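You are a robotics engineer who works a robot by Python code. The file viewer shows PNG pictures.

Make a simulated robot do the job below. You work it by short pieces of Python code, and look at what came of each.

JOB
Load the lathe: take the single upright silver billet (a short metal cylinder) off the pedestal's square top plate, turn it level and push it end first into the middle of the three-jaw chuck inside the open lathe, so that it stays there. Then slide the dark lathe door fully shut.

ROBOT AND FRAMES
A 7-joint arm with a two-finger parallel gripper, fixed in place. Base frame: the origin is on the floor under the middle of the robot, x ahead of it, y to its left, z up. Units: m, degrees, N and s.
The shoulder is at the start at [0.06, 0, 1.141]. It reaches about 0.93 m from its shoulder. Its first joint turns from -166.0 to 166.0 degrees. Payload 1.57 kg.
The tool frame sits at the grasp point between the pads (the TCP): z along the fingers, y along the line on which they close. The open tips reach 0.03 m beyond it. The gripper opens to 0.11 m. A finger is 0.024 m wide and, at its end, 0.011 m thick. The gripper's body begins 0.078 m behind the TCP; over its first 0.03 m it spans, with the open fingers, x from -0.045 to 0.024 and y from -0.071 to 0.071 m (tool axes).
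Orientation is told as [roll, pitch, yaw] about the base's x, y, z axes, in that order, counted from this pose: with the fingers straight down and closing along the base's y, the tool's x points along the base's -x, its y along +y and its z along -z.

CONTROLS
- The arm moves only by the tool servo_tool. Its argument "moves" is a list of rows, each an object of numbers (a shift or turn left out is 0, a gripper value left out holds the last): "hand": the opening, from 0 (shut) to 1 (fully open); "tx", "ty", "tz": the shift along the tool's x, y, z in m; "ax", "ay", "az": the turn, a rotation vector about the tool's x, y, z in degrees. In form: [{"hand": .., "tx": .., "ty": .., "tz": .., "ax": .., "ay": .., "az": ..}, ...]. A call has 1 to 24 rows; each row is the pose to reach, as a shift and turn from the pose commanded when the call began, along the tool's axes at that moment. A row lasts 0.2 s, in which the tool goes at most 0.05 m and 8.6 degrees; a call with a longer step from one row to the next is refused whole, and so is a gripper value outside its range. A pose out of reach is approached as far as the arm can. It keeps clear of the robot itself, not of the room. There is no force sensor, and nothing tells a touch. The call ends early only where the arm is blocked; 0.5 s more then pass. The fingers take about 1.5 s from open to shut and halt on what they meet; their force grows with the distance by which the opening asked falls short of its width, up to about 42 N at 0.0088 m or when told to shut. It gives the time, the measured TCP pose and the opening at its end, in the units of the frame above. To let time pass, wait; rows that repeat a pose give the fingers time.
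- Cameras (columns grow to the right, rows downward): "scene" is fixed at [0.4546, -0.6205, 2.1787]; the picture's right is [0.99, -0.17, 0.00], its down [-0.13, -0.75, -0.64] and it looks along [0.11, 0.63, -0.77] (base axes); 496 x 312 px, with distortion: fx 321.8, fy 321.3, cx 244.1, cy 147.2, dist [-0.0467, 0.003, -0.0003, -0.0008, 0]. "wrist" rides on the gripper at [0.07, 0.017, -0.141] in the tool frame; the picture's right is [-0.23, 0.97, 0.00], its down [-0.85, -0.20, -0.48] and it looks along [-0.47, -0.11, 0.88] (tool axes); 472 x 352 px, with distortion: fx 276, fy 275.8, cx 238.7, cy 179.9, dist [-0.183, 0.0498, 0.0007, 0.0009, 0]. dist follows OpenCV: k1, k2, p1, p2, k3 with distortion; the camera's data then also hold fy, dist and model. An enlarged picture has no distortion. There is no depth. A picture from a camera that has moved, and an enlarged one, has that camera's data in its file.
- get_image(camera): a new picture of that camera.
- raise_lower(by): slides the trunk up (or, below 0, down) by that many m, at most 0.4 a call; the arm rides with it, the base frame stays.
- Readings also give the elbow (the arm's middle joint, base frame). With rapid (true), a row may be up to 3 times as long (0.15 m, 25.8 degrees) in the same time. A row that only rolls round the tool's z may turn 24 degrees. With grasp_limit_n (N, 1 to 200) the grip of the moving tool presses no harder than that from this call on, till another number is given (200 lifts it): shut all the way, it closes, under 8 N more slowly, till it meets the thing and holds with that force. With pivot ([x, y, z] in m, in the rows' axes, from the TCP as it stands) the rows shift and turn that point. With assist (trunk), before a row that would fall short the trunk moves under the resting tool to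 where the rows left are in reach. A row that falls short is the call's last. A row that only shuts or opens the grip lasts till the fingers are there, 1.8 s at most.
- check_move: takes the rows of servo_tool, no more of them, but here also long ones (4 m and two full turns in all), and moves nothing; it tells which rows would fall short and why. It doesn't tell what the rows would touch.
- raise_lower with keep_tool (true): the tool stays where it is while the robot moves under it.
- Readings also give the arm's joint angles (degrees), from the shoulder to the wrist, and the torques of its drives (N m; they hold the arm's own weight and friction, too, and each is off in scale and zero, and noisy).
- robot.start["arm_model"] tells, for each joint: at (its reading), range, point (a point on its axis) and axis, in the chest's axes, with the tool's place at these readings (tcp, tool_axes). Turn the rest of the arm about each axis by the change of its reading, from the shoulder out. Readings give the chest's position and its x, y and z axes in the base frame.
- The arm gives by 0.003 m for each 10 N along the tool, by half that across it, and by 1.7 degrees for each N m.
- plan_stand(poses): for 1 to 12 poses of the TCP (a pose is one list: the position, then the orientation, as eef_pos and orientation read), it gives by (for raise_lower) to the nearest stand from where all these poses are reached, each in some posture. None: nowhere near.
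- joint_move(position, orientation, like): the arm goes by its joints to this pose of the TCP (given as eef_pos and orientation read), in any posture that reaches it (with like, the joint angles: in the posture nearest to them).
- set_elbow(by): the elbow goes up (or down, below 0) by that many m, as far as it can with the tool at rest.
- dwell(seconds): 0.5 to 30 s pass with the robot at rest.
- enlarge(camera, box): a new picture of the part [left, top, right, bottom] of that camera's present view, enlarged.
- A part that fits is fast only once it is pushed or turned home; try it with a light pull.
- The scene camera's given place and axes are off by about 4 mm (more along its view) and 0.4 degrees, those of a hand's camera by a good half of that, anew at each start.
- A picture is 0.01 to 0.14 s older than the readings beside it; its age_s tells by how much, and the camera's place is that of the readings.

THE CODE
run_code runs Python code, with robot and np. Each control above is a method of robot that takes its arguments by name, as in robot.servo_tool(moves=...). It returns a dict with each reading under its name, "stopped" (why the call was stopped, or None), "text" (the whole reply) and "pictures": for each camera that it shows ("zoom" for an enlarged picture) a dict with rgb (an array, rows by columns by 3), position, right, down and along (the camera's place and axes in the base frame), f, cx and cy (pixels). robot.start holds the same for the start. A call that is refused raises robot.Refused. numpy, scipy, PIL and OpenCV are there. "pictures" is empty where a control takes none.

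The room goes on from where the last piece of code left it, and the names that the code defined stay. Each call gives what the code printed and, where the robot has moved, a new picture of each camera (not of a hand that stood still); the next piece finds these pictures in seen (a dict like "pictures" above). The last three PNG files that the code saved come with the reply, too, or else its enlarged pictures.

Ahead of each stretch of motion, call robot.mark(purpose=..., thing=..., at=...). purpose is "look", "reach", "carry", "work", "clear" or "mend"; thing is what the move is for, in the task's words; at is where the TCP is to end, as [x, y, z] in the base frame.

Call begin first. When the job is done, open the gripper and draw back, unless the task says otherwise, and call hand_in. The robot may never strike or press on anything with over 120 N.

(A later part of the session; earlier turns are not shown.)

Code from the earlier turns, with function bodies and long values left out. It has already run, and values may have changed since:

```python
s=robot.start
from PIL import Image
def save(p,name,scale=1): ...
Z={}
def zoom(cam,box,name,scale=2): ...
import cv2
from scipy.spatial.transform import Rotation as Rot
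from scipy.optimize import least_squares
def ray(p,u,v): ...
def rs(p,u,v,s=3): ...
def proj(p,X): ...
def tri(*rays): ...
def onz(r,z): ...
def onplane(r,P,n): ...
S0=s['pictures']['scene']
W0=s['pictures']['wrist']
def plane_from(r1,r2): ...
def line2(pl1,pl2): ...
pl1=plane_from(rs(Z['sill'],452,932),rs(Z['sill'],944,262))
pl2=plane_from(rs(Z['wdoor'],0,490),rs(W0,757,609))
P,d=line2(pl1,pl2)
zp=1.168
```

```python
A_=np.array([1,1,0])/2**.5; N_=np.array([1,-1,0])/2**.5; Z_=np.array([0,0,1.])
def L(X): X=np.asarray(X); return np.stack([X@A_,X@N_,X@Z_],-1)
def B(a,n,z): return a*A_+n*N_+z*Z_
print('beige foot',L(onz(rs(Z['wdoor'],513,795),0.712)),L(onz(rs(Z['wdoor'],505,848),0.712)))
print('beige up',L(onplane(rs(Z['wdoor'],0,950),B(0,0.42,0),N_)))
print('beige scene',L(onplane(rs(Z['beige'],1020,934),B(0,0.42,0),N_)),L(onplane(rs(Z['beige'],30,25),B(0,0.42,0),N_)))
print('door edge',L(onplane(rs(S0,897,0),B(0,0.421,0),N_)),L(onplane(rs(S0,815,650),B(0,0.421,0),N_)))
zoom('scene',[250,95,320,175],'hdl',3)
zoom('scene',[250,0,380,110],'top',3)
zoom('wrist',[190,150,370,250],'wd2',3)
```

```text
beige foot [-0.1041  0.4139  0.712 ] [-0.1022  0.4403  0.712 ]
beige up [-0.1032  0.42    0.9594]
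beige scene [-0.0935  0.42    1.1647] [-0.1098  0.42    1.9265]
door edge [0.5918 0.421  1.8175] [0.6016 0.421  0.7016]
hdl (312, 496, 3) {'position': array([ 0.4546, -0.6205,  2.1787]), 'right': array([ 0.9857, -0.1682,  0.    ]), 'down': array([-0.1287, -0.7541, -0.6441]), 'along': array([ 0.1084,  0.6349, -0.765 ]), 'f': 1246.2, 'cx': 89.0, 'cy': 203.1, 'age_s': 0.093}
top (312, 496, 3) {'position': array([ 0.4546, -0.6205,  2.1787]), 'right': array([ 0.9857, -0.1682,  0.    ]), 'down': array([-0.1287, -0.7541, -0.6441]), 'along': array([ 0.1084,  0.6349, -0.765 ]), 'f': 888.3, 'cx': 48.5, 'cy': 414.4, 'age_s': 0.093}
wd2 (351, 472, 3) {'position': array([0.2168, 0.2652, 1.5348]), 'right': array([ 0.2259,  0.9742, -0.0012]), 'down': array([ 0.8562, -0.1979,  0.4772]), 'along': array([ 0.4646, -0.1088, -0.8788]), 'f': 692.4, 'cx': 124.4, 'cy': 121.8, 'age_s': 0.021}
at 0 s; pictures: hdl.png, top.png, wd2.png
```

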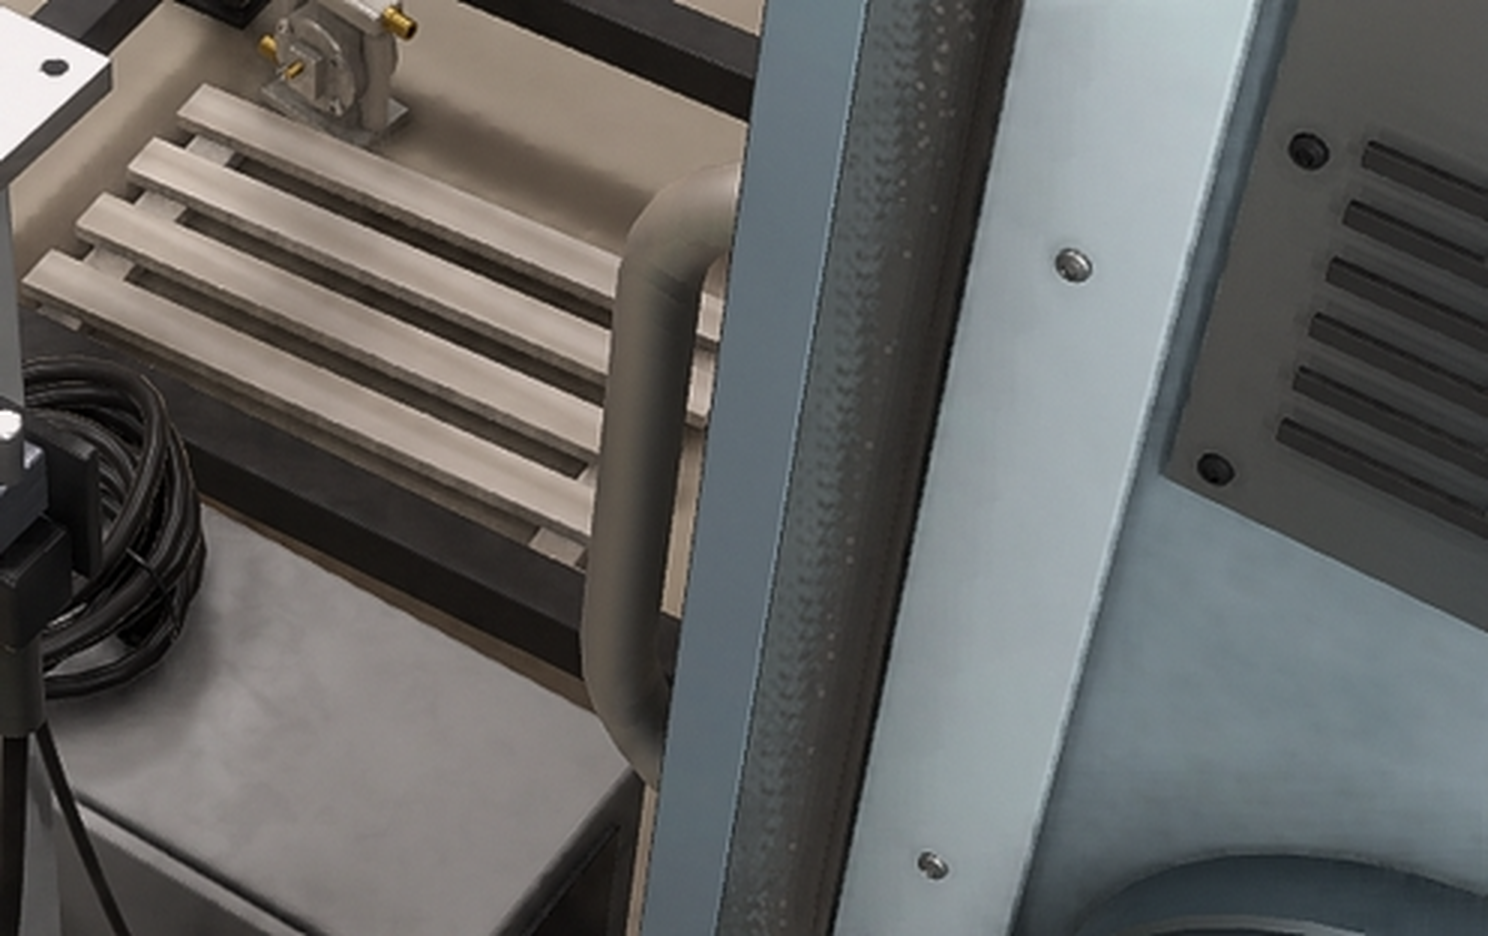

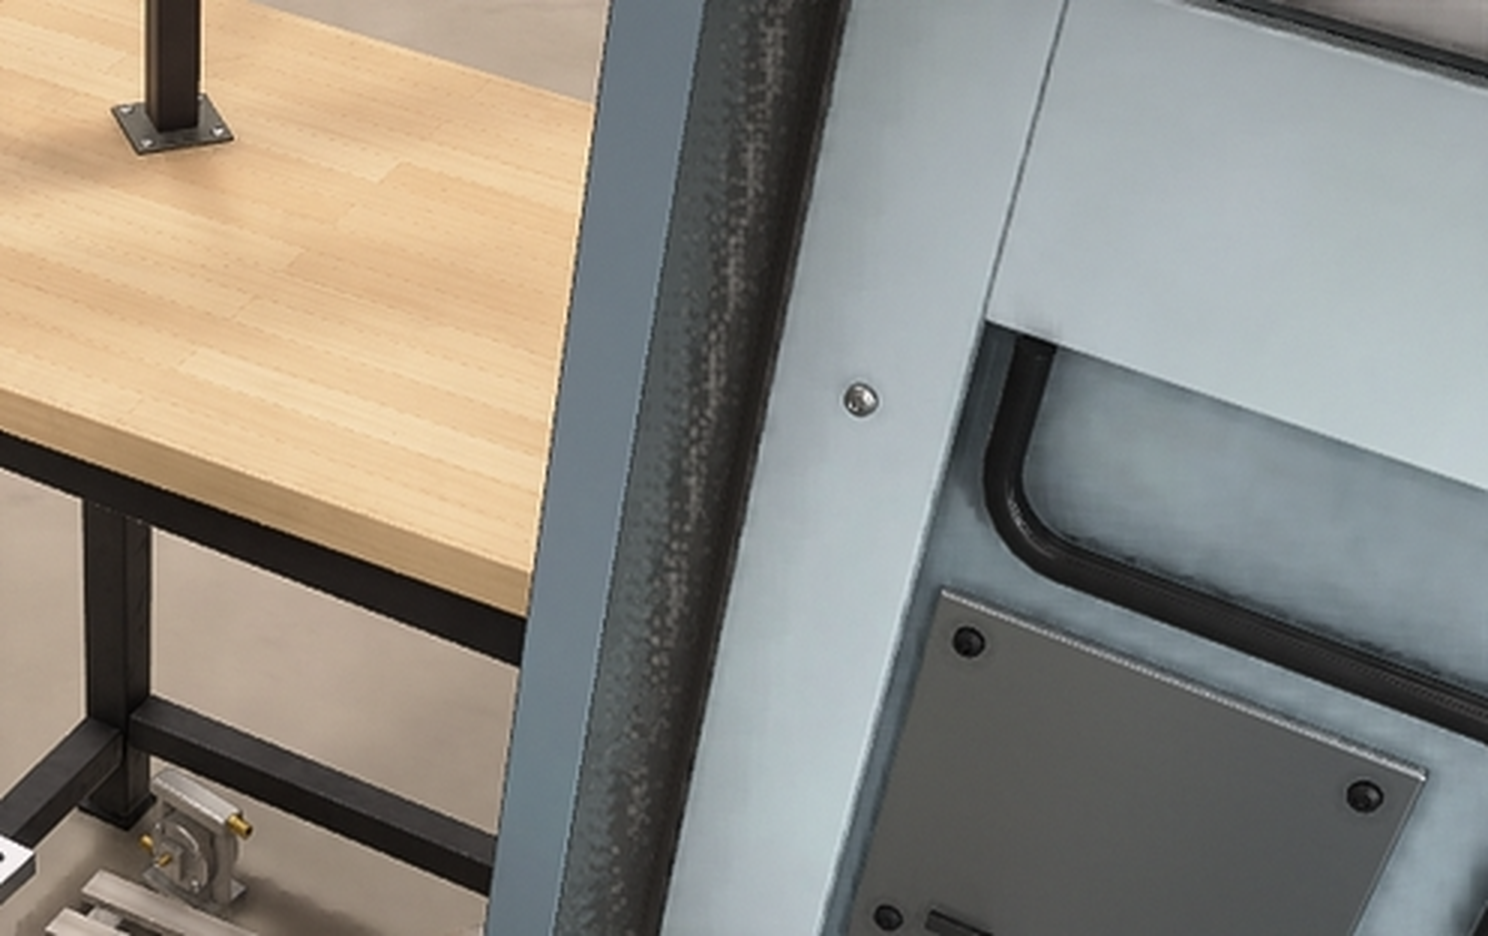

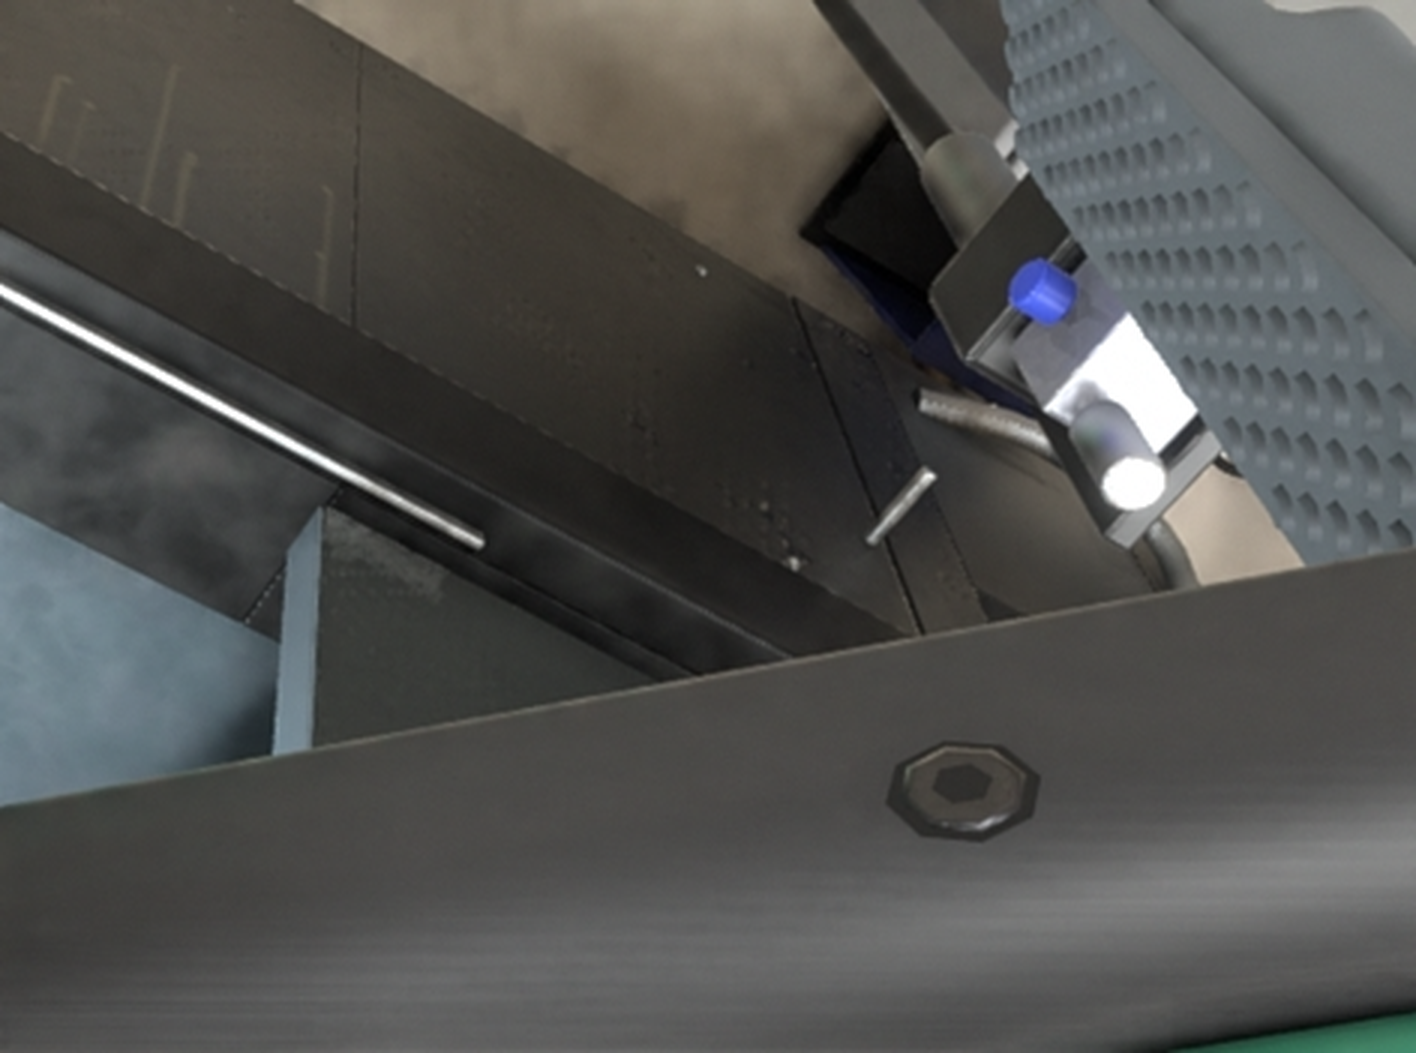

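```python
# billet: top rim points
sc_top=[(547,335),(600,256),(720,222),(830,249),(883,320),(830,399),(700,438),(600,410)]
w_top=[(1256,872),(1275,812),(1330,757),(1400,728),(1290,918),(1340,931),(1400,916)]
sc_bot=[(600,728),(650,772),(760,797),(860,767),(915,712)]
w_bot=[(1013,712),(1040,652),(1100,604),(1170,588),(1025,755)]
def res(x):
    cx,cy,zt,r,zb=x;e=[]
    for p,pts,z in((Z['bil2'],sc_top,zt),(Z['wbil'],w_top,zt),(Z['bil2'],sc_bot,zb),(Z['wbil'],w_bot,zb)):
        for uv in pts:
            X=onz(rs(p,*uv),z);e.append(np.hypot(X[0]-cx,X[1]-cy)-r)
    return e
f=least_squares(res,[.46,.55,1.24,.025,1.168]);print(f.x,np.array(f.fun)*1000)
# chuck: jaw front bolts (3) on a plane a=const
for a0 in (0.50,0.55,0.58,0.62):
    print('a',a0)
    pts=[L(onplane(rs(Z['chk2'],*uv),B(a0,0,0),A_)) for uv in[(462,511),(689,465),(794,712)]]
    c=np.mean(pts,0);print(c,[np.linalg.norm(p-c).round(4) for p in pts],[np.degrees(np.arctan2(p[2]-c[2],p[1]-c[1])).round(1) for p in pts])
# wall foot
print('post foot',L(onz(rs(Z['chk'],297,415),0.712)),L(onz(rs(Z['chk'],358,452),0.712)))
print('sill inner',L(onz(rs(Z['chk'],300,527),0.712)), L(onz(rs(Z['chk'],220,474),0.712)))
```

```text
[0.4666 0.5771 1.2379 0.0253 1.1682] [-0.6168  0.2625  0.5821 -0.126   0.07   -0.7263 -0.3504 -1.3766  0.2541  0.9619  1.3486 -0.068  -0.6555  0.2952 -0.2333 -0.2495 -1.2482 -0.5496
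 -0.5935 -0.0304  0.844   0.8824  0.7351 -0.309   0.8972]
a 0.5
[0.5    0.6966 1.0358] [np.float64(0.0534), np.float64(0.0537), np.float64(0.0538)] [np.float64(-150.4), np.float64(89.9), np.float64(-30.5)]
a 0.55
[0.55   0.6914 0.9433] [np.float64(0.0577), np.float64(0.058), np.float64(0.0581)] [np.float64(-150.4), np.float64(89.9), np.float64(-30.5)]
a 0.58
[0.58   0.6883 0.8877] [np.float64(0.0603), np.float64(0.0606), np.float64(0.0608)] [np.float64(-150.4), np.float64(89.9), np.float64(-30.5)]
a 0.62
[0.62   0.6842 0.8137] [np.float64(0.0638), np.float64(0.0641), np.float64(0.0642)] [np.float64(-150.4), np.float64(89.9), np.float64(-30.5)]
post foot [0.6584 0.4674 0.712 ] [0.6581 0.5123 0.712 ]
sill inner [0.5924 0.5086 0.712 ] [0.5945 0.449  0.712 ]
at 0 s; pictures: none, as the robot has not moved
```

```python
C0=np.array([0.5,0.6966,1.0358])
def fitcirc(p,pts,init):
    def res(x):
        return [np.linalg.norm(L(onplane(rs(p,*uv),B(x[0],0,0),A_))[1:]-C0[1:])-x[1] for uv in pts]
    f=least_squares(res,init);return f.x,np.abs(f.fun).max()
print('face bolts',fitcirc(Z['chk2'],[(520,212),(1013,498),(668,560)],[.54,.07]))
print('face rim',fitcirc(Z['chk2'],[(376,240),(420,150),(530,122),(700,160),(950,295),(1100,460),(1133,570),(1110,640)],[.54,.1]))
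print('outer jaw bolts',fitcirc(Z['chk2'],[(379,422),(754,341),(923,750)],[.52,.08]))
print('flange front',fitcirc(Z['chk'],[(482,210),(520,140),(620,110),(800,158),(960,265),(1055,400),(1040,485),(960,540)],[.64,.14]))
print('flange back',fitcirc(Z['chk'],[(560,84),(660,63),(800,92),(950,180),(1050,280),(1084,370)],[.66,.14]))
# jaw front corners
for nm,uv in dict(Lin_top=(530,481),Lin_bot=(566,566),Lout=(392,443),Rin_top=(782,630),Rin_bot=(697,645),Rout=(895,747),Tout1=(648,383),Tout2=(777,457),Tin1=(617,462),Tin2=(745,537)).items():
    X=L(onplane(rs(Z['chk2'],*uv),B(0.503,0,0),A_));print(nm,X,X[1:]-C0[1:])
# jaw edge length (front corner -> face)
def along_a(p,uv1,uv2,a1):
    X=onplane(rs(p,*uv1),B(a1,0,0),A_);Y,e=tri((X,A_),rs(p,*uv2));return L(Y),e
print(along_a(Z['chk2'],(530,481),(607,351),.503),along_a(Z['chk2'],(782,630),(857,496),.503))
zoom('scene',[330,215,496,312],'bed',3)
```

```text
face bolts (array([0.5461, 0.0775]), np.float64(2.548694127207929e-05))
face rim (array([0.5508, 0.1023]), np.float64(0.0019717198035033023))
outer jaw bolts (array([0.5183, 0.0884]), np.float64(0.00012684502477527948))
flange front (array([0.6597, 0.1521]), np.float64(0.003164406552856297))
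flange back (array([0.692 , 0.1556]), np.float64(0.0015492944052377666))
Lin_top [0.503  0.6628 1.0363] [-0.0338  0.0005]
Lin_bot [0.503  0.6786 1.0072] [-0.018  -0.0286]
Lout [0.503  0.6272 1.016 ] [-0.0694 -0.0198]
Rin_top [0.503  0.7318 1.0366] [0.0352 0.0008]
Rin_bot [0.503  0.7153 1.0069] [ 0.0187 -0.0289]
Rout [0.503  0.7673 1.0144] [ 0.0707 -0.0214]
Tout1 [0.503  0.6804 1.1084] [-0.0162  0.0726]
Tout2 [0.503  0.7139 1.1087] [0.0173 0.0729]
Tin1 [0.503  0.6806 1.0674] [-0.016   0.0316]
Tin2 [0.503  0.7149 1.0675] [0.0183 0.0317]
(array([0.5469, 0.6626, 1.0363]), [0.0002, 0.0002]) (array([0.5467, 0.7318, 1.0366]), [0.0, 0.0])
bed (312, 496, 3) {'position': array([ 0.4546, -0.6205,  2.1787]), 'right': array([ 0.9857, -0.1682,  0.    ]), 'down': array([-0.1287, -0.7541, -0.6441]), 'along': array([ 0.1084,  0.6349, -0.765 ]), 'f': 900.9, 'cx': -242.0, 'cy': -175.8, 'age_s': 0.093}
at 0 s; pictures: bed.png
```

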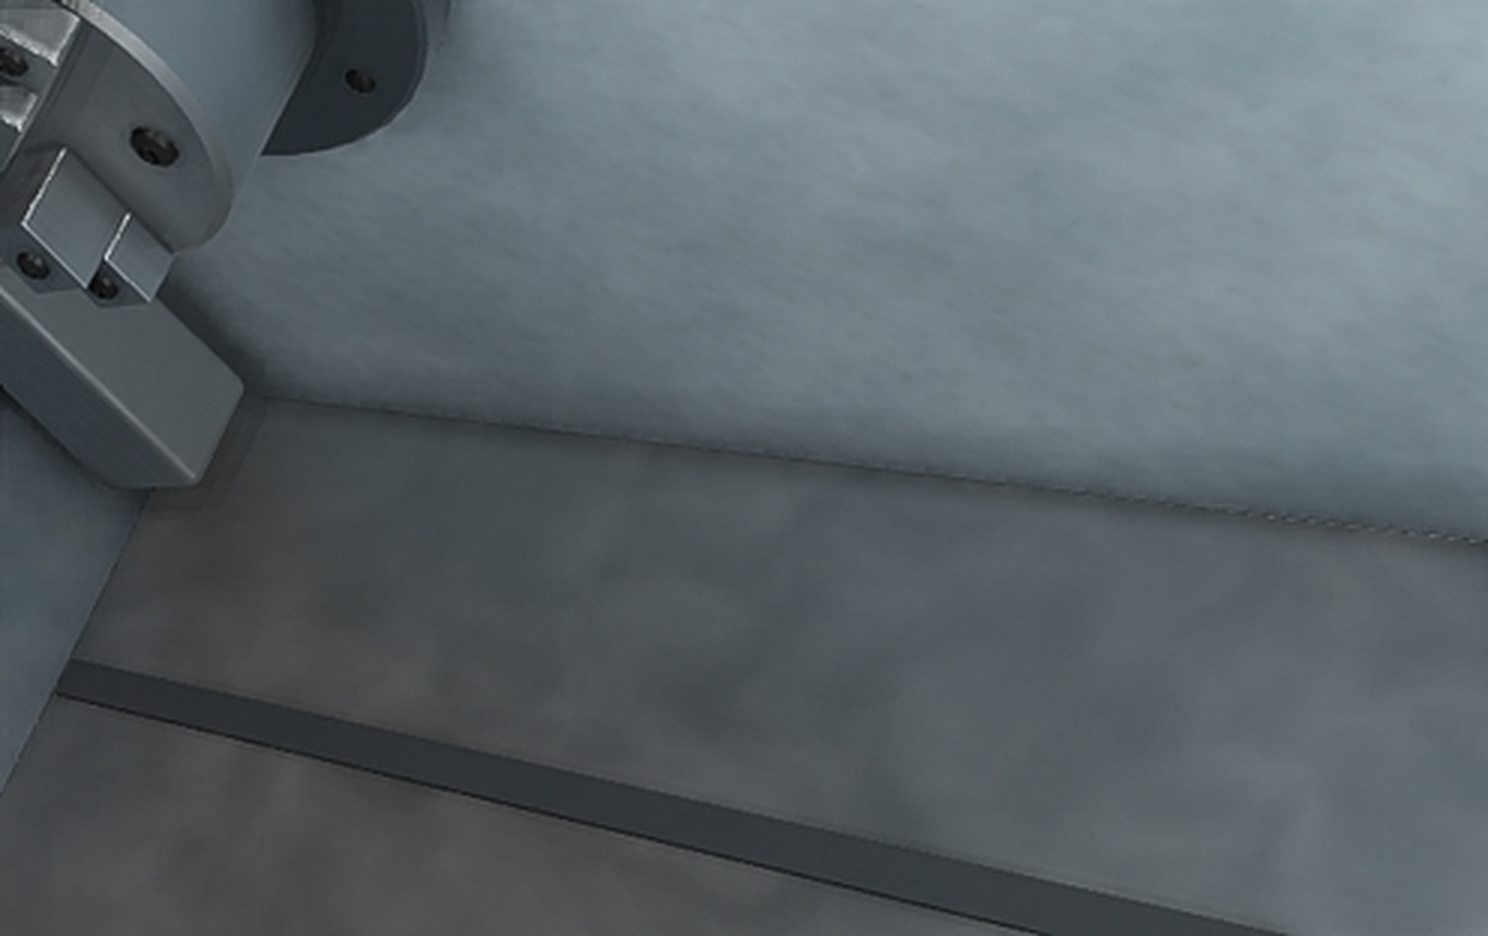

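```python
AM=s['arm_model'];q0=np.array(AM['at']);PT=np.array(AM['point']);AX=np.array(AM['axis']);AX/=np.linalg.norm(AX,axis=1)[:,None]
RNG=np.array(AM['range']);TCP0=np.array(AM['tcp']);R0=np.array(AM['tool_axes']).T
def fk(q,ch=1.1397,pts=False):
    R=np.eye(3);t=np.zeros(3);P=[]
    for i in range(7):
        P.append(R@PT[i]+t+[0,0,ch])
        Ri=Rot.from_rotvec(AX[i]*np.radians(q[i]-q0[i])).as_matrix()
        t=R@(PT[i]-Ri@PT[i])+t;R=R@Ri
    p=R@TCP0+t+[0,0,ch]
    return (p,R@R0,np.array(P)) if pts else (p,R@R0)
def ik(p,R,qi,ch=1.1397,w=2e-4):
    qi=np.clip(np.array(qi,float),RNG[:,0]+.01,RNG[:,1]-.01)
    def res(q):
        a,b=fk(q,ch);return np.r_[(a-p)*10,Rot.from_matrix(b@R.T).as_rotvec()*3,(q-qi)*w]
    f=least_squares(res,qi,bounds=(RNG[:,0],RNG[:,1]));return f.x,np.linalg.norm(f.fun[:3])/10,np.degrees(np.linalg.norm(f.fun[3:6])/3)
RD=np.diag([-1.,1,-1])
def o2R(o): return Rot.from_euler('xyz',o,degrees=True).as_matrix()@RD
def R2o(R): return Rot.from_matrix(R@RD.T).as_euler('xyz',degrees=True)
def RX(d): return Rot.from_euler('x',d,degrees=True).as_matrix()
def RY(d): return Rot.from_euler('y',d,degrees=True).as_matrix()
def RZ(d): return Rot.from_euler('z',d,degrees=True).as_matrix()
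def Rt(az,th,roll=0): return RZ(az)@RX(roll)@RY(-(90-th))@RD   # th: fingers below the level; roll about the level forward axis
print(fk(q0))
TH=32
Rg=Rt(54.8,TH);print(Rg,R2o(Rg))
print(ik(np.array([.4666,.577,1.228]),Rg,q0))
Ri=Rt(-45,TH,90);print(Ri, 'billet dir',Ri@(Rg.T@[0,0,-1]))
for a in(.40,.478): print(ik(B(a,.695,1.05),Ri,[10,30,30,60,0,-30,-90]))
for n in (.33,.345,.36,.375):
    print(n,[L(onplane(rs(Z['hdl'],*uv),B(0,n,0),N_)) for uv in[(660,280),(620,650)]])
for uv in[(60,480),(105,720)]:
    print([L(onz(rs(Z['wl'],*uv),z)) for z in(1.0,1.1,1.2)])
```

```text
(array([0.2877, 0.2483, 1.393 ]), array([[-1.    , -0.0005,  0.    ],
       [-0.0005,  1.    ,  0.0001],
       [ 0.    ,  0.0001, -1.    ]]))
[[-0.3055 -0.8171  0.4888]
 [-0.433   0.5764  0.693 ]
 [-0.848   0.     -0.5299]] [  0.  -58.   54.8]
(array([-54.8595,  -0.6658,  41.9839,  59.3916,   0.0554,  21.2972,   0.0068]), np.float64(5.903269019695229e-06), np.float64(0.002369398109717307))
[[ 0.225   0.      0.9744]
 [ 0.9744  0.     -0.225 ]
 [-0.      1.     -0.    ]] billet dir [ 0.7071  0.7071 -0.    ]
(array([ 19.3692,  29.876 ,  35.004 ,  74.9936,  -9.8373, -49.4558,  82.4781]), np.float64(1.074529144180563e-05), np.float64(0.005767753756123872))
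(array([  9.8871,  34.2034,  39.1172,  60.3369,   4.2899, -43.5782,  92.9449]), np.float64(9.712014734305174e-06), np.float64(0.005430946672247757))
0.33 [array([0.7296, 0.33  , 1.2437]), array([0.731 , 0.33  , 1.0367])]
0.345 [array([0.7   , 0.345 , 1.2763]), array([0.7015, 0.345 , 1.0766])]
0.36 [array([0.6705, 0.36  , 1.3089]), array([0.6719, 0.36  , 1.1164])]
0.375 [array([0.641 , 0.375 , 1.3415]), array([0.6423, 0.375 , 1.1562])]
[array([-0.0035,  0.8366,  1.    ]), array([0.0609, 0.6738, 1.1   ]), array([0.1253, 0.5109, 1.2   ])]
[array([0.0443, 1.0507, 1.    ]), array([0.0997, 0.8479, 1.1   ]), array([0.1552, 0.645 , 1.2   ])]
at 0 s; pictures: none, as the robot has not moved
```

```python
from scipy.spatial.transform import Slerp, RotationSpline
from scipy.interpolate import CubicSpline
cur=dict(p=np.array(s['eef_pos']),R=o2R(s['orientation']),last=s)
def rows_of(poses,hands=None,p0=None,Rb=None):
    p0=cur['p'] if p0 is None else p0;Rb=cur['R'] if Rb is None else Rb
    rows=[]
    for i,(p,R) in enumerate(poses):
        t=Rb.T@(p-p0);a=np.degrees(Rot.from_matrix(Rb.T@R).as_rotvec())
        r=dict(tx=t[0],ty=t[1],tz=t[2],ax=a[0],ay=a[1],az=a[2]);r={k:round(float(v),5) for k,v in r.items()}
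        if hands is not None and hands[i] is not None: r['hand']=round(float(hands[i]),4)
        rows.append(r)
    return rows
def steps(poses):
    P=[(cur['p'],cur['R'])]+list(poses)
    return max(np.linalg.norm(b[0]-a[0]) for a,b in zip(P,P[1:])),max(np.degrees(Rot.from_matrix(a[1].T@b[1]).magnitude()) for a,b in zip(P,P[1:]))
def ease(n,k=0.25):
    t=(np.arange(n)+.5)/n;v=np.minimum(1,np.minimum(t,1-t)/k);c=np.cumsum(v);return c/c[-1]
def show(r):
    print(r['text']);p=np.array(r['eef_pos']);R=o2R(r['orientation'])
    print('L',L(p),'err',p-cur['p'],'rot err',np.degrees(Rot.from_matrix(R@cur['R'].T).as_rotvec()),'stopped',r['stopped'])
def go(poses,hands=None,**kw):
    print('steps',steps(poses),len(poses))
    r=robot.servo_tool(moves=rows_of(poses,hands),**kw)
    cur['p'],cur['R']=poses[-1][0].copy(),poses[-1][1].copy();cur['last']=r
    show(r);return r
def lin(p1,R1,n,k=.25,p0=None,Rb=None):
    p0=cur['p'] if p0 is None else p0;Rb=cur['R'] if Rb is None else Rb
    sl=Slerp([0,1],Rot.from_matrix([Rb,R1]))
    return [(p0+(p1-p0)*u,sl(min(u,1)).as_matrix()) for u in ease(n,k)]
TH=25;AZ=54.8
Rg=Rt(AZ,TH);fw=np.array([np.cos(np.radians(AZ)),np.sin(np.radians(AZ)),0])
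BT=np.array([.4666,.5771,1.238])
pg=BT-fw*0.011+Z_*0.0016
ppre=pg-Rg[:,2]*0.075
p0=cur['p'].copy()
poses=[]
for u in ease(16):
    az=0.1+(AZ-0.1)*u;th=90+(TH-90)*u
    c1=p0+(ppre-p0)*.35;c2=ppre-Rg[:,2]*0.10
    p=(1-u)**3*p0+3*u*(1-u)**2*c1+3*u*u*(1-u)*c2+u**3*ppre
    poses.append((p,Rt(az,th)))
print(steps(poses))
q=q0
for p,R in poses:
    q,e,er=ik(p,R,q);print(p,q.round(0),round(e,4))
print(robot.check_move(moves=rows_of(poses))['text'])
```

```text
(np.float64(0.027570713662182476), np.float64(7.078361458211277))
[0.2882 0.2526 1.3922] [-48. -12.  18.  60.  -1. 115.  48.] 0.0
[0.2925 0.2612 1.3882] [-49. -12.  18.  60.  -5. 113.  51.] 0.0
[0.2996 0.2757 1.3816] [-49. -12.  19.  59. -13. 109.  56.] 0.0
[0.3094 0.296  1.3725] [-49. -13.  23.  57. -27. 106.  65.] 0.0
[0.3202 0.3192 1.3623] [-49. -13.  32.  48. -45. 103.  78.] 0.0
[0.3308 0.3423 1.3522] [-49. -14.  44.  35. -62. 102.  90.] 0.0
[0.3414 0.3652 1.3422] [-49. -12.  55.  19. -76. 102.  99.] 0.0
[0.3519 0.3879 1.3322] [-50.  -9.  65.   2. -84. 102. 103.] 0.0008
[0.3626 0.4101 1.3222] [-50.   0.  56.   2. -84. 101.  99.] 0.0168
[0.3735 0.4319 1.3123] [-50.  11.  44.   2. -84.  98.  95.] 0.0327
[0.3847 0.4532 1.3022] [-50.  26.  26.   2. -84.  96.  91.] 0.0515
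[0.3962 0.4738 1.2921] [-50.  70. -26.   2. -84.  96.  88.] 0.0763
[0.4068 0.4912 1.2831] [-47.  71. -26.   2. -84.  89.  82.] 0.0707
[0.4146 0.5032 1.2766] [-45.  71. -26.   2. -84.  83.  78.] 0.0687
[0.4195 0.5102 1.2726] [-43.  72. -26.   2. -84.  79.  75.] 0.0682
[0.4211 0.5126 1.2713] [-43.  72. -26.   2. -84.  77.  74.] 0.0681
would fall short: row 9, 10, 11, 12, 13, 14, 15, 16 (row 9: joint 4, 5 at its end (1 is at the shoulder); short by 0.028 m and 8.0 degrees; another posture of the arm reaches the last pose; with assist the robot looks for a place from which the rows are in reach)
at 0 s; pictures: scene, wrist
```

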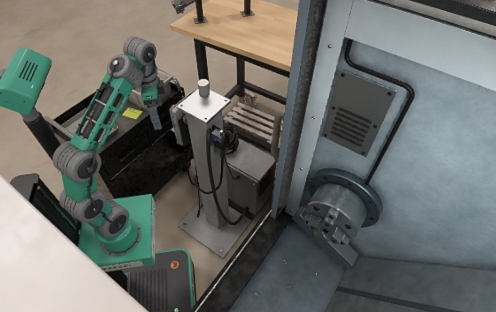

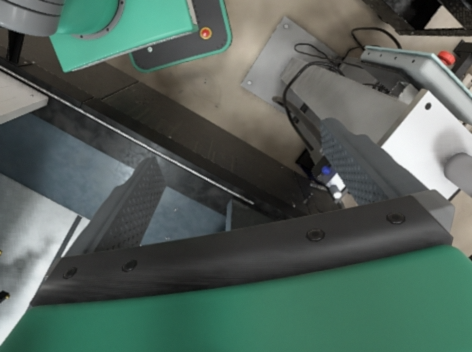

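```python
SH=np.array([0.06,0,0])
def azof(p): return np.degrees(np.arctan2(p[1],p[0]-0.06))
poses=[];az0=azof(p0)
for u in ease(15):
    th=90+(TH-90)*u
    c1=p0+(ppre-p0)*.35;c2=ppre-Rg[:,2]*0.10
    p=(1-u)**3*p0+3*u*(1-u)**2*c1+3*u*u*(1-u)*c2+u**3*ppre
    poses.append((p,Rt(azof(p),th)@RZ(az0*(1-u))))
print(steps(poses),azof(ppre))
q=q0
for p,R in poses:
    q,e,er=ik(p,R,q);print(p,q.round(0),round(e,4))
print(robot.check_move(moves=rows_of(poses))['text'])
```

```text
(np.float64(0.029305022982522886), np.float64(7.7455400845438005)) 54.83728226824679
[0.2884 0.253  1.392 ] [-48. -12.  18.  60.   0. 114.  47.] 0.0
[0.2933 0.2628 1.3875] [-48. -13.  18.  61.  -0. 111.  46.] 0.0
[0.3014 0.2792 1.38  ] [-49. -14.  20.  62.  -0. 106.  43.] 0.0
[0.3123 0.3023 1.3697] [-50. -16.  21.  64.  -0.  98.  39.] 0.0
[0.3238 0.327  1.3589] [-51. -18.  24.  66.  -0.  90.  35.] 0.0
[0.3351 0.3515 1.3482] [-52. -20.  26.  69.   0.  81.  30.] 0.0
[0.3463 0.3758 1.3375] [-53. -21.  28.  71.   0.  72.  26.] 0.0
[0.3576 0.3998 1.3269] [-53. -23.  31.  74.   0.  63.  22.] 0.0
[0.3691 0.4232 1.3163] [-54. -24.  33.  76.   0.  54.  18.] 0.0
[0.3808 0.4461 1.3056] [-54. -25.  36.  77.   0.  44.  13.] 0.0
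[0.393  0.4682 1.2948] [-55. -24.  39.  79.   0.  34.   9.] 0.0
[0.4049 0.4882 1.2846] [-55. -24.  41.  79.   0.  25.   5.] 0.0
[0.4138 0.5019 1.2773] [-55. -23.  43.  79.   0.  18.   2.] 0.0
[0.4192 0.5099 1.2728] [-55. -22.  44.  79.   0.  14.   1.] 0.0
[0.4211 0.5126 1.2713] [-55. -22.  45.  79.   0.  13.  -0.] 0.0
every row is in reach
at 0 s; pictures: scene, wrist
```

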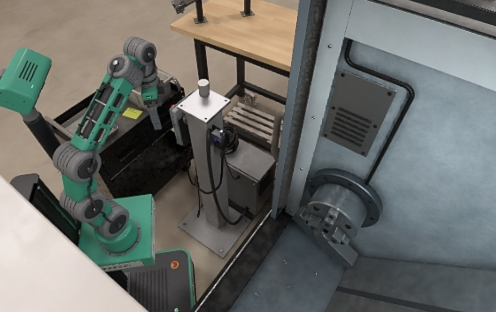

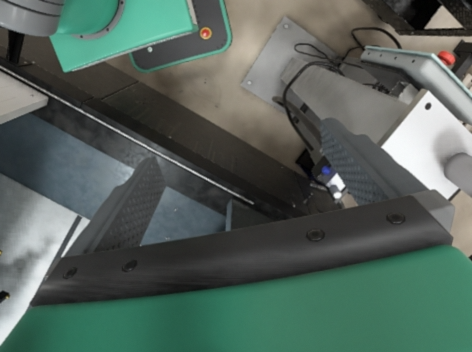

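```python
robot.mark(purpose='reach',thing='silver billet',at=pg.round(4).tolist())
r=go(poses,hands=list(np.linspace(1,0.8,len(poses))))
W1=robot.get_image(camera='wrist')['pictures']['wrist']
save(W1,'w1.png',3)
```

```text
steps (np.float64(0.029305022982522886), np.float64(7.7455400845438005)) 15
clock: 3.5
eef_pos: [0.4235, 0.5107, 1.2724]
orientation: [-0.4, -65.3, 54.9]
opening: 0.0884
joint angles: [-54.7, -21.6, 43.6, 80.4, 0.2, 12.2, -0.1]
joint torques: [1.14, -11.39, -12.47, -10.09, -0.09, -1.2, 0.13]
elbow: [0.0795, 0.0305, 1.4175]
joints allow a turn about the tool's z of: [170.0, -170.0]
trunk travel left (down, up): [-0.548, 0.042]
chest position: [-0.0003, 0.0004, 1.1397]
chest axes: [[1.0, 0.0, 0.0001], [0.0, 1.0, 0.0], [-0.0001, 0.0, 1.0]]
L [ 0.6606 -0.0617  1.2724] err [ 0.0024 -0.0019  0.0011] rot err [ 0.1486 -0.3101 -0.3002] stopped None
at 4 s; pictures: scene, wrist, w1.png
```

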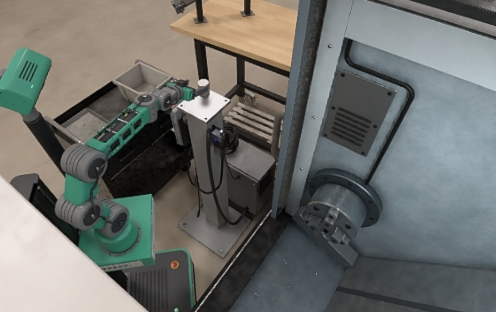

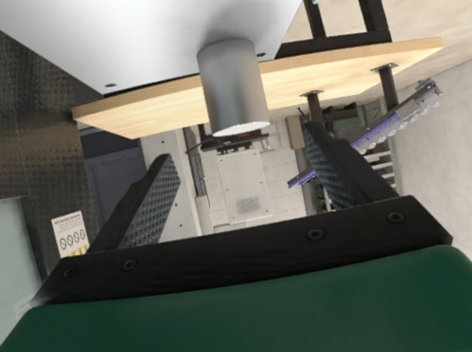

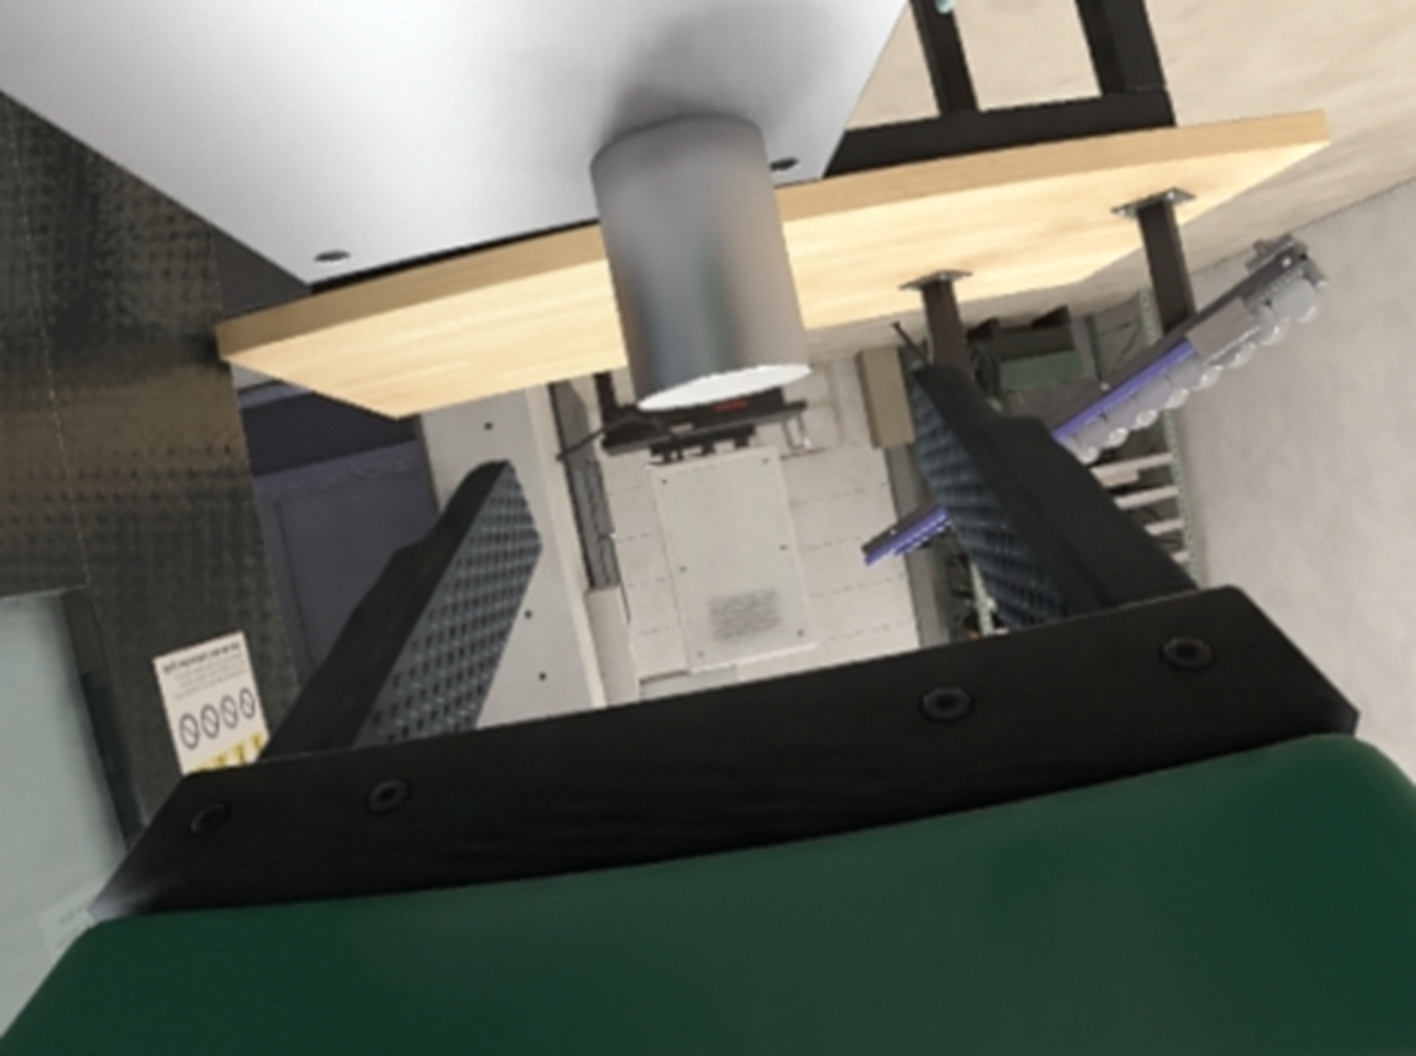

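```python
from PIL import ImageDraw
def overlay(p,curves,name,scale=3,pts=()):
    im=Image.fromarray(p['rgb']).resize((p['rgb'].shape[1]*scale,p['rgb'].shape[0]*scale),Image.LANCZOS);d=ImageDraw.Draw(im)
    for c in curves:
        uv=(proj(p,c)+.5)*scale-.5;d.line([tuple(x) for x in uv],fill=(255,0,0),width=1)
    for X in pts:
        u,v=(proj(p,X)[0]+.5)*scale-.5;d.ellipse([u-3,v-3,u+3,v+3],outline=(255,255,0))
    im.save(name)
def circ(c,ax,r):
    ax=np.array(ax,float);ax/=np.linalg.norm(ax);e1=np.cross(ax,[.3,.5,.81]);e1/=np.linalg.norm(e1);e2=np.cross(ax,e1)
    t=np.linspace(0,2*np.pi,73)[:,None];return c+r*(np.cos(t)*e1+np.sin(t)*e2)
def meas(r=None):
    r=r or cur['last'];return np.array(r['eef_pos']),o2R(r['orientation'])
def fingers(p,R,op):
    return [np.array([p+R@[x,sg*op/2,z] for x,z in[(-.012,-.06),(-.012,.03),(.012,.03),(.012,-.06)]]) for sg in(-1,1)]
pm,Rm=meas()
z=zoom('wrist',[140,20,340,190],'w1z',3)
overlay(z,[circ(BT,Z_,.025),circ(BT-Z_*.07,Z_,.025)]+fingers(pm,Rm,.0884),'w1z.png')
z=zoom('scene',[160,65,235,125],'s1z',3)
overlay(z,[circ(BT,Z_,.025),circ(BT-Z_*.07,Z_,.025)]+fingers(pm,Rm,.0884),'s1z.png')
```

```text
w1z (351, 472, 3) {'position': array([0.3176, 0.3909, 1.2673]), 'right': array([-0.7406,  0.6405,  0.2029]), 'down': array([ 0.1139, -0.1778,  0.9774]), 'along': array([0.6622, 0.747 , 0.0588]), 'f': 520.6, 'cx': 233.6, 'cy': 331.2, 'age_s': 0.045}
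s1z (312, 496, 3) {'position': array([ 0.4546, -0.6205,  2.1787]), 'right': array([ 0.9857, -0.1682,  0.    ]), 'down': array([-0.1287, -0.7541, -0.6441]), 'along': array([ 0.1084,  0.6349, -0.765 ]), 'f': 1655.5, 'cx': 488.7, 'cy': 425.7, 'age_s': 0.051}
at 4 s; pictures: w1z.png, s1z.png
```

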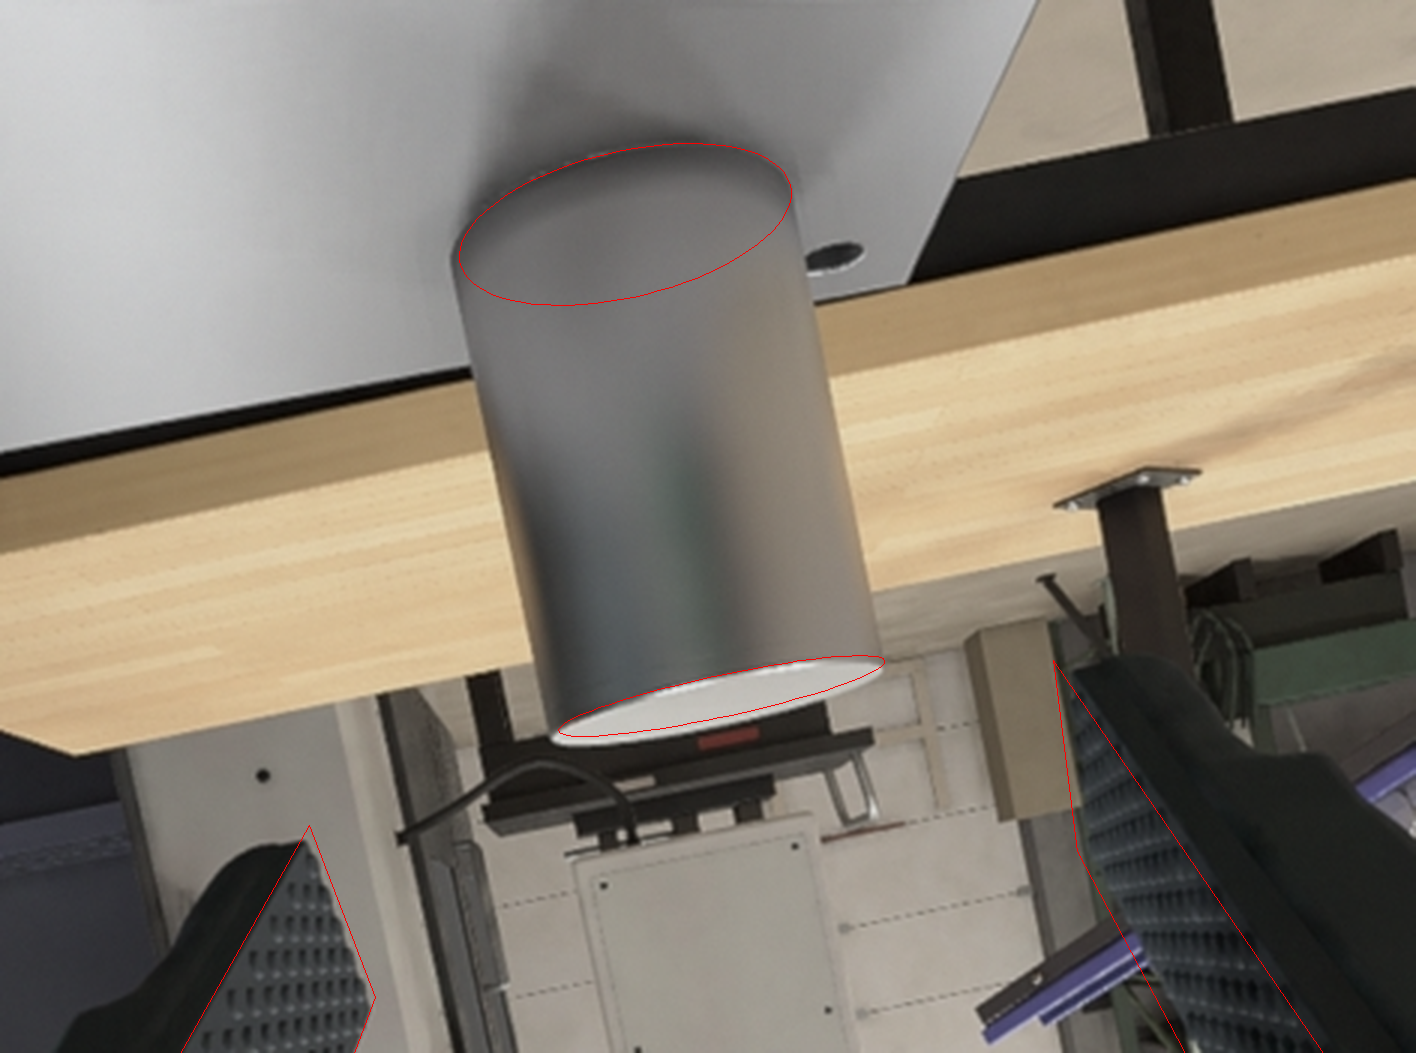

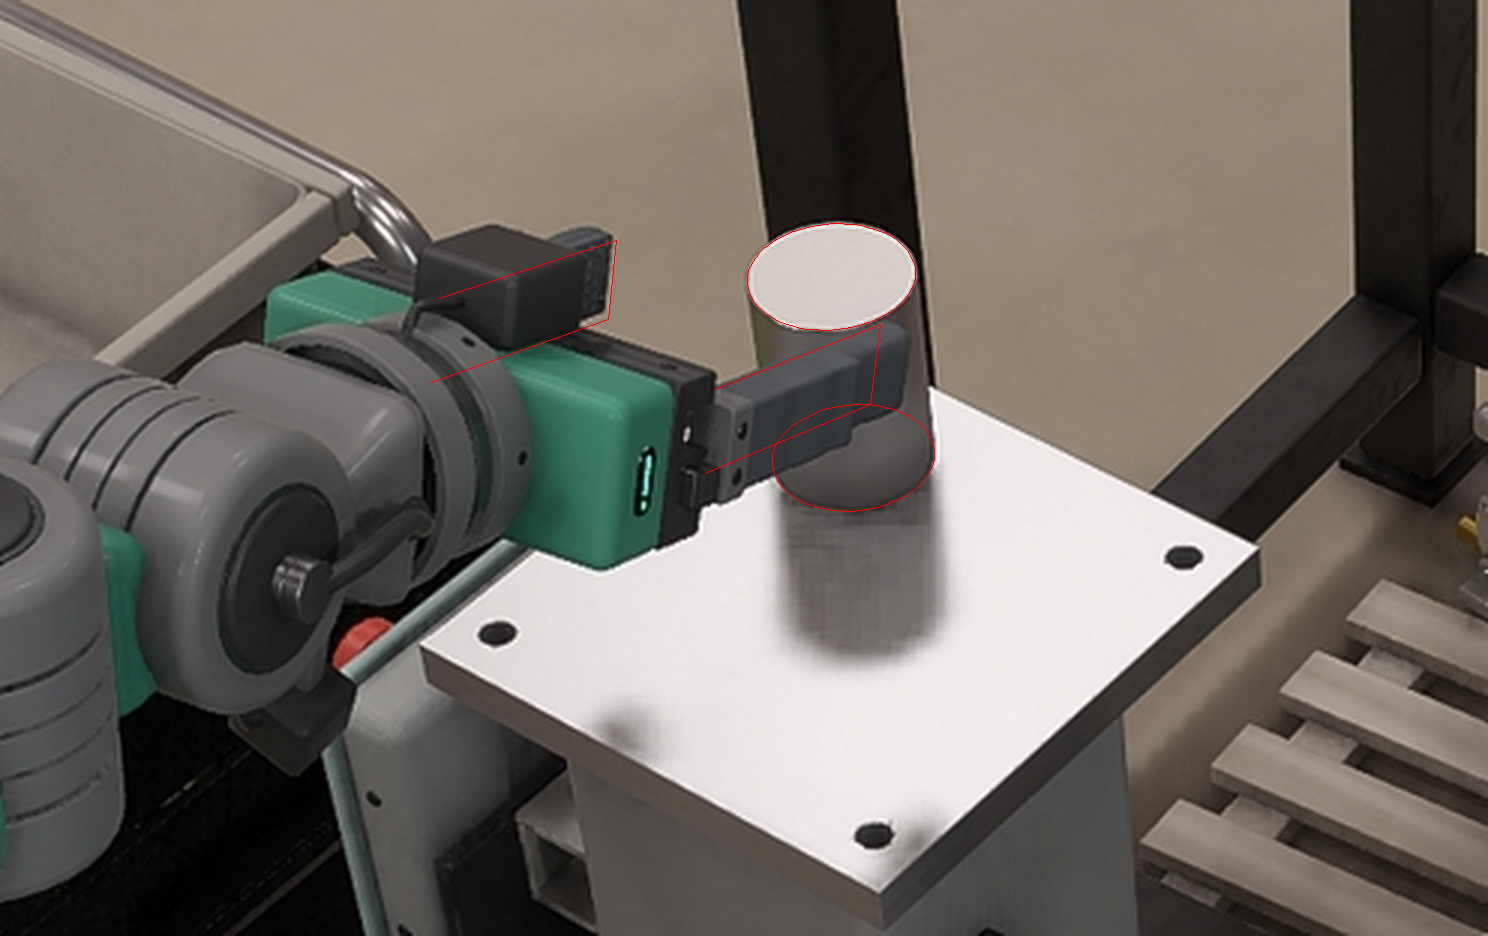

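```python
print('pendant',L(tri(rs(Z['bil'],275,598),rs(W0,1298,160))[0]))
cur['p'],cur['R']=meas()
BT=np.array([.4670,.5767,1.2383])
pg=BT-fw*0.011+Z_*0.0016
poses=lin(pg,Rg,5,.4)
r=go(poses)
pm,Rm=meas()
z=zoom('scene',[170,65,235,115],'s2z',3)
overlay(z,[circ(BT,Z_,.025),circ(BT-Z_*.07,Z_,.025)]+fingers(pm,Rm,.0884),'s2z.png')
z=zoom('wrist',[110,20,370,260],'w2z',3)
overlay(z,[circ(BT,Z_,.025),circ(BT-Z_*.07,Z_,.025)]+fingers(pm,Rm,.0884),'w2z.png')
```

```text
pendant [ 0.5986 -0.1877  1.113 ]
steps (np.float64(0.02513819555321017), np.float64(0.14430162629462928)) 5
clock: 4.9
eef_pos: [0.4605, 0.5704, 1.2404]
orientation: [0.8, -65.1, 54.2]
opening: 0.0884
joint angles: [-54.8, -5.7, 42.0, 68.0, -0.4, 10.6, 0.3]
joint torques: [1.0, -15.91, -13.73, -9.8, -0.11, -1.14, 0.15]
elbow: [0.1255, 0.0907, 1.3996]
joints allow a turn about the tool's z of: [170.0, -170.0]
trunk travel left (down, up): [-0.548, 0.042]
chest position: [-0.0001, 0.0007, 1.1397]
chest axes: [[1.0, 0.0, -0.0001], [0.0, 1.0, -0.0002], [0.0001, 0.0002, 1.0]]
L [ 0.729  -0.0777  1.2404] err [-0.0002  0.0027  0.0005] rot err [0.2774 0.2167 0.1253] stopped None
s2z (312, 496, 3) {'position': array([ 0.4546, -0.6205,  2.1787]), 'right': array([ 0.9857, -0.1682,  0.    ]), 'down': array([-0.1287, -0.7541, -0.6441]), 'along': array([ 0.1084,  0.6349, -0.765 ]), 'f': 1987.7, 'cx': 505.8, 'cy': 510.6, 'age_s': 0.08}
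w2z (351, 472, 3) {'position': array([0.3548, 0.449 , 1.237 ]), 'right': array([-0.7413,  0.6367,  0.2122]), 'down': array([ 0.1271, -0.1773,  0.9759]), 'along': array([0.659 , 0.7505, 0.0504]), 'f': 367.1, 'cx': 234.3, 'cy': 237.8, 'age_s': 0.041}
at 5 s; pictures: scene, wrist, s2z.png, w2z.png
```

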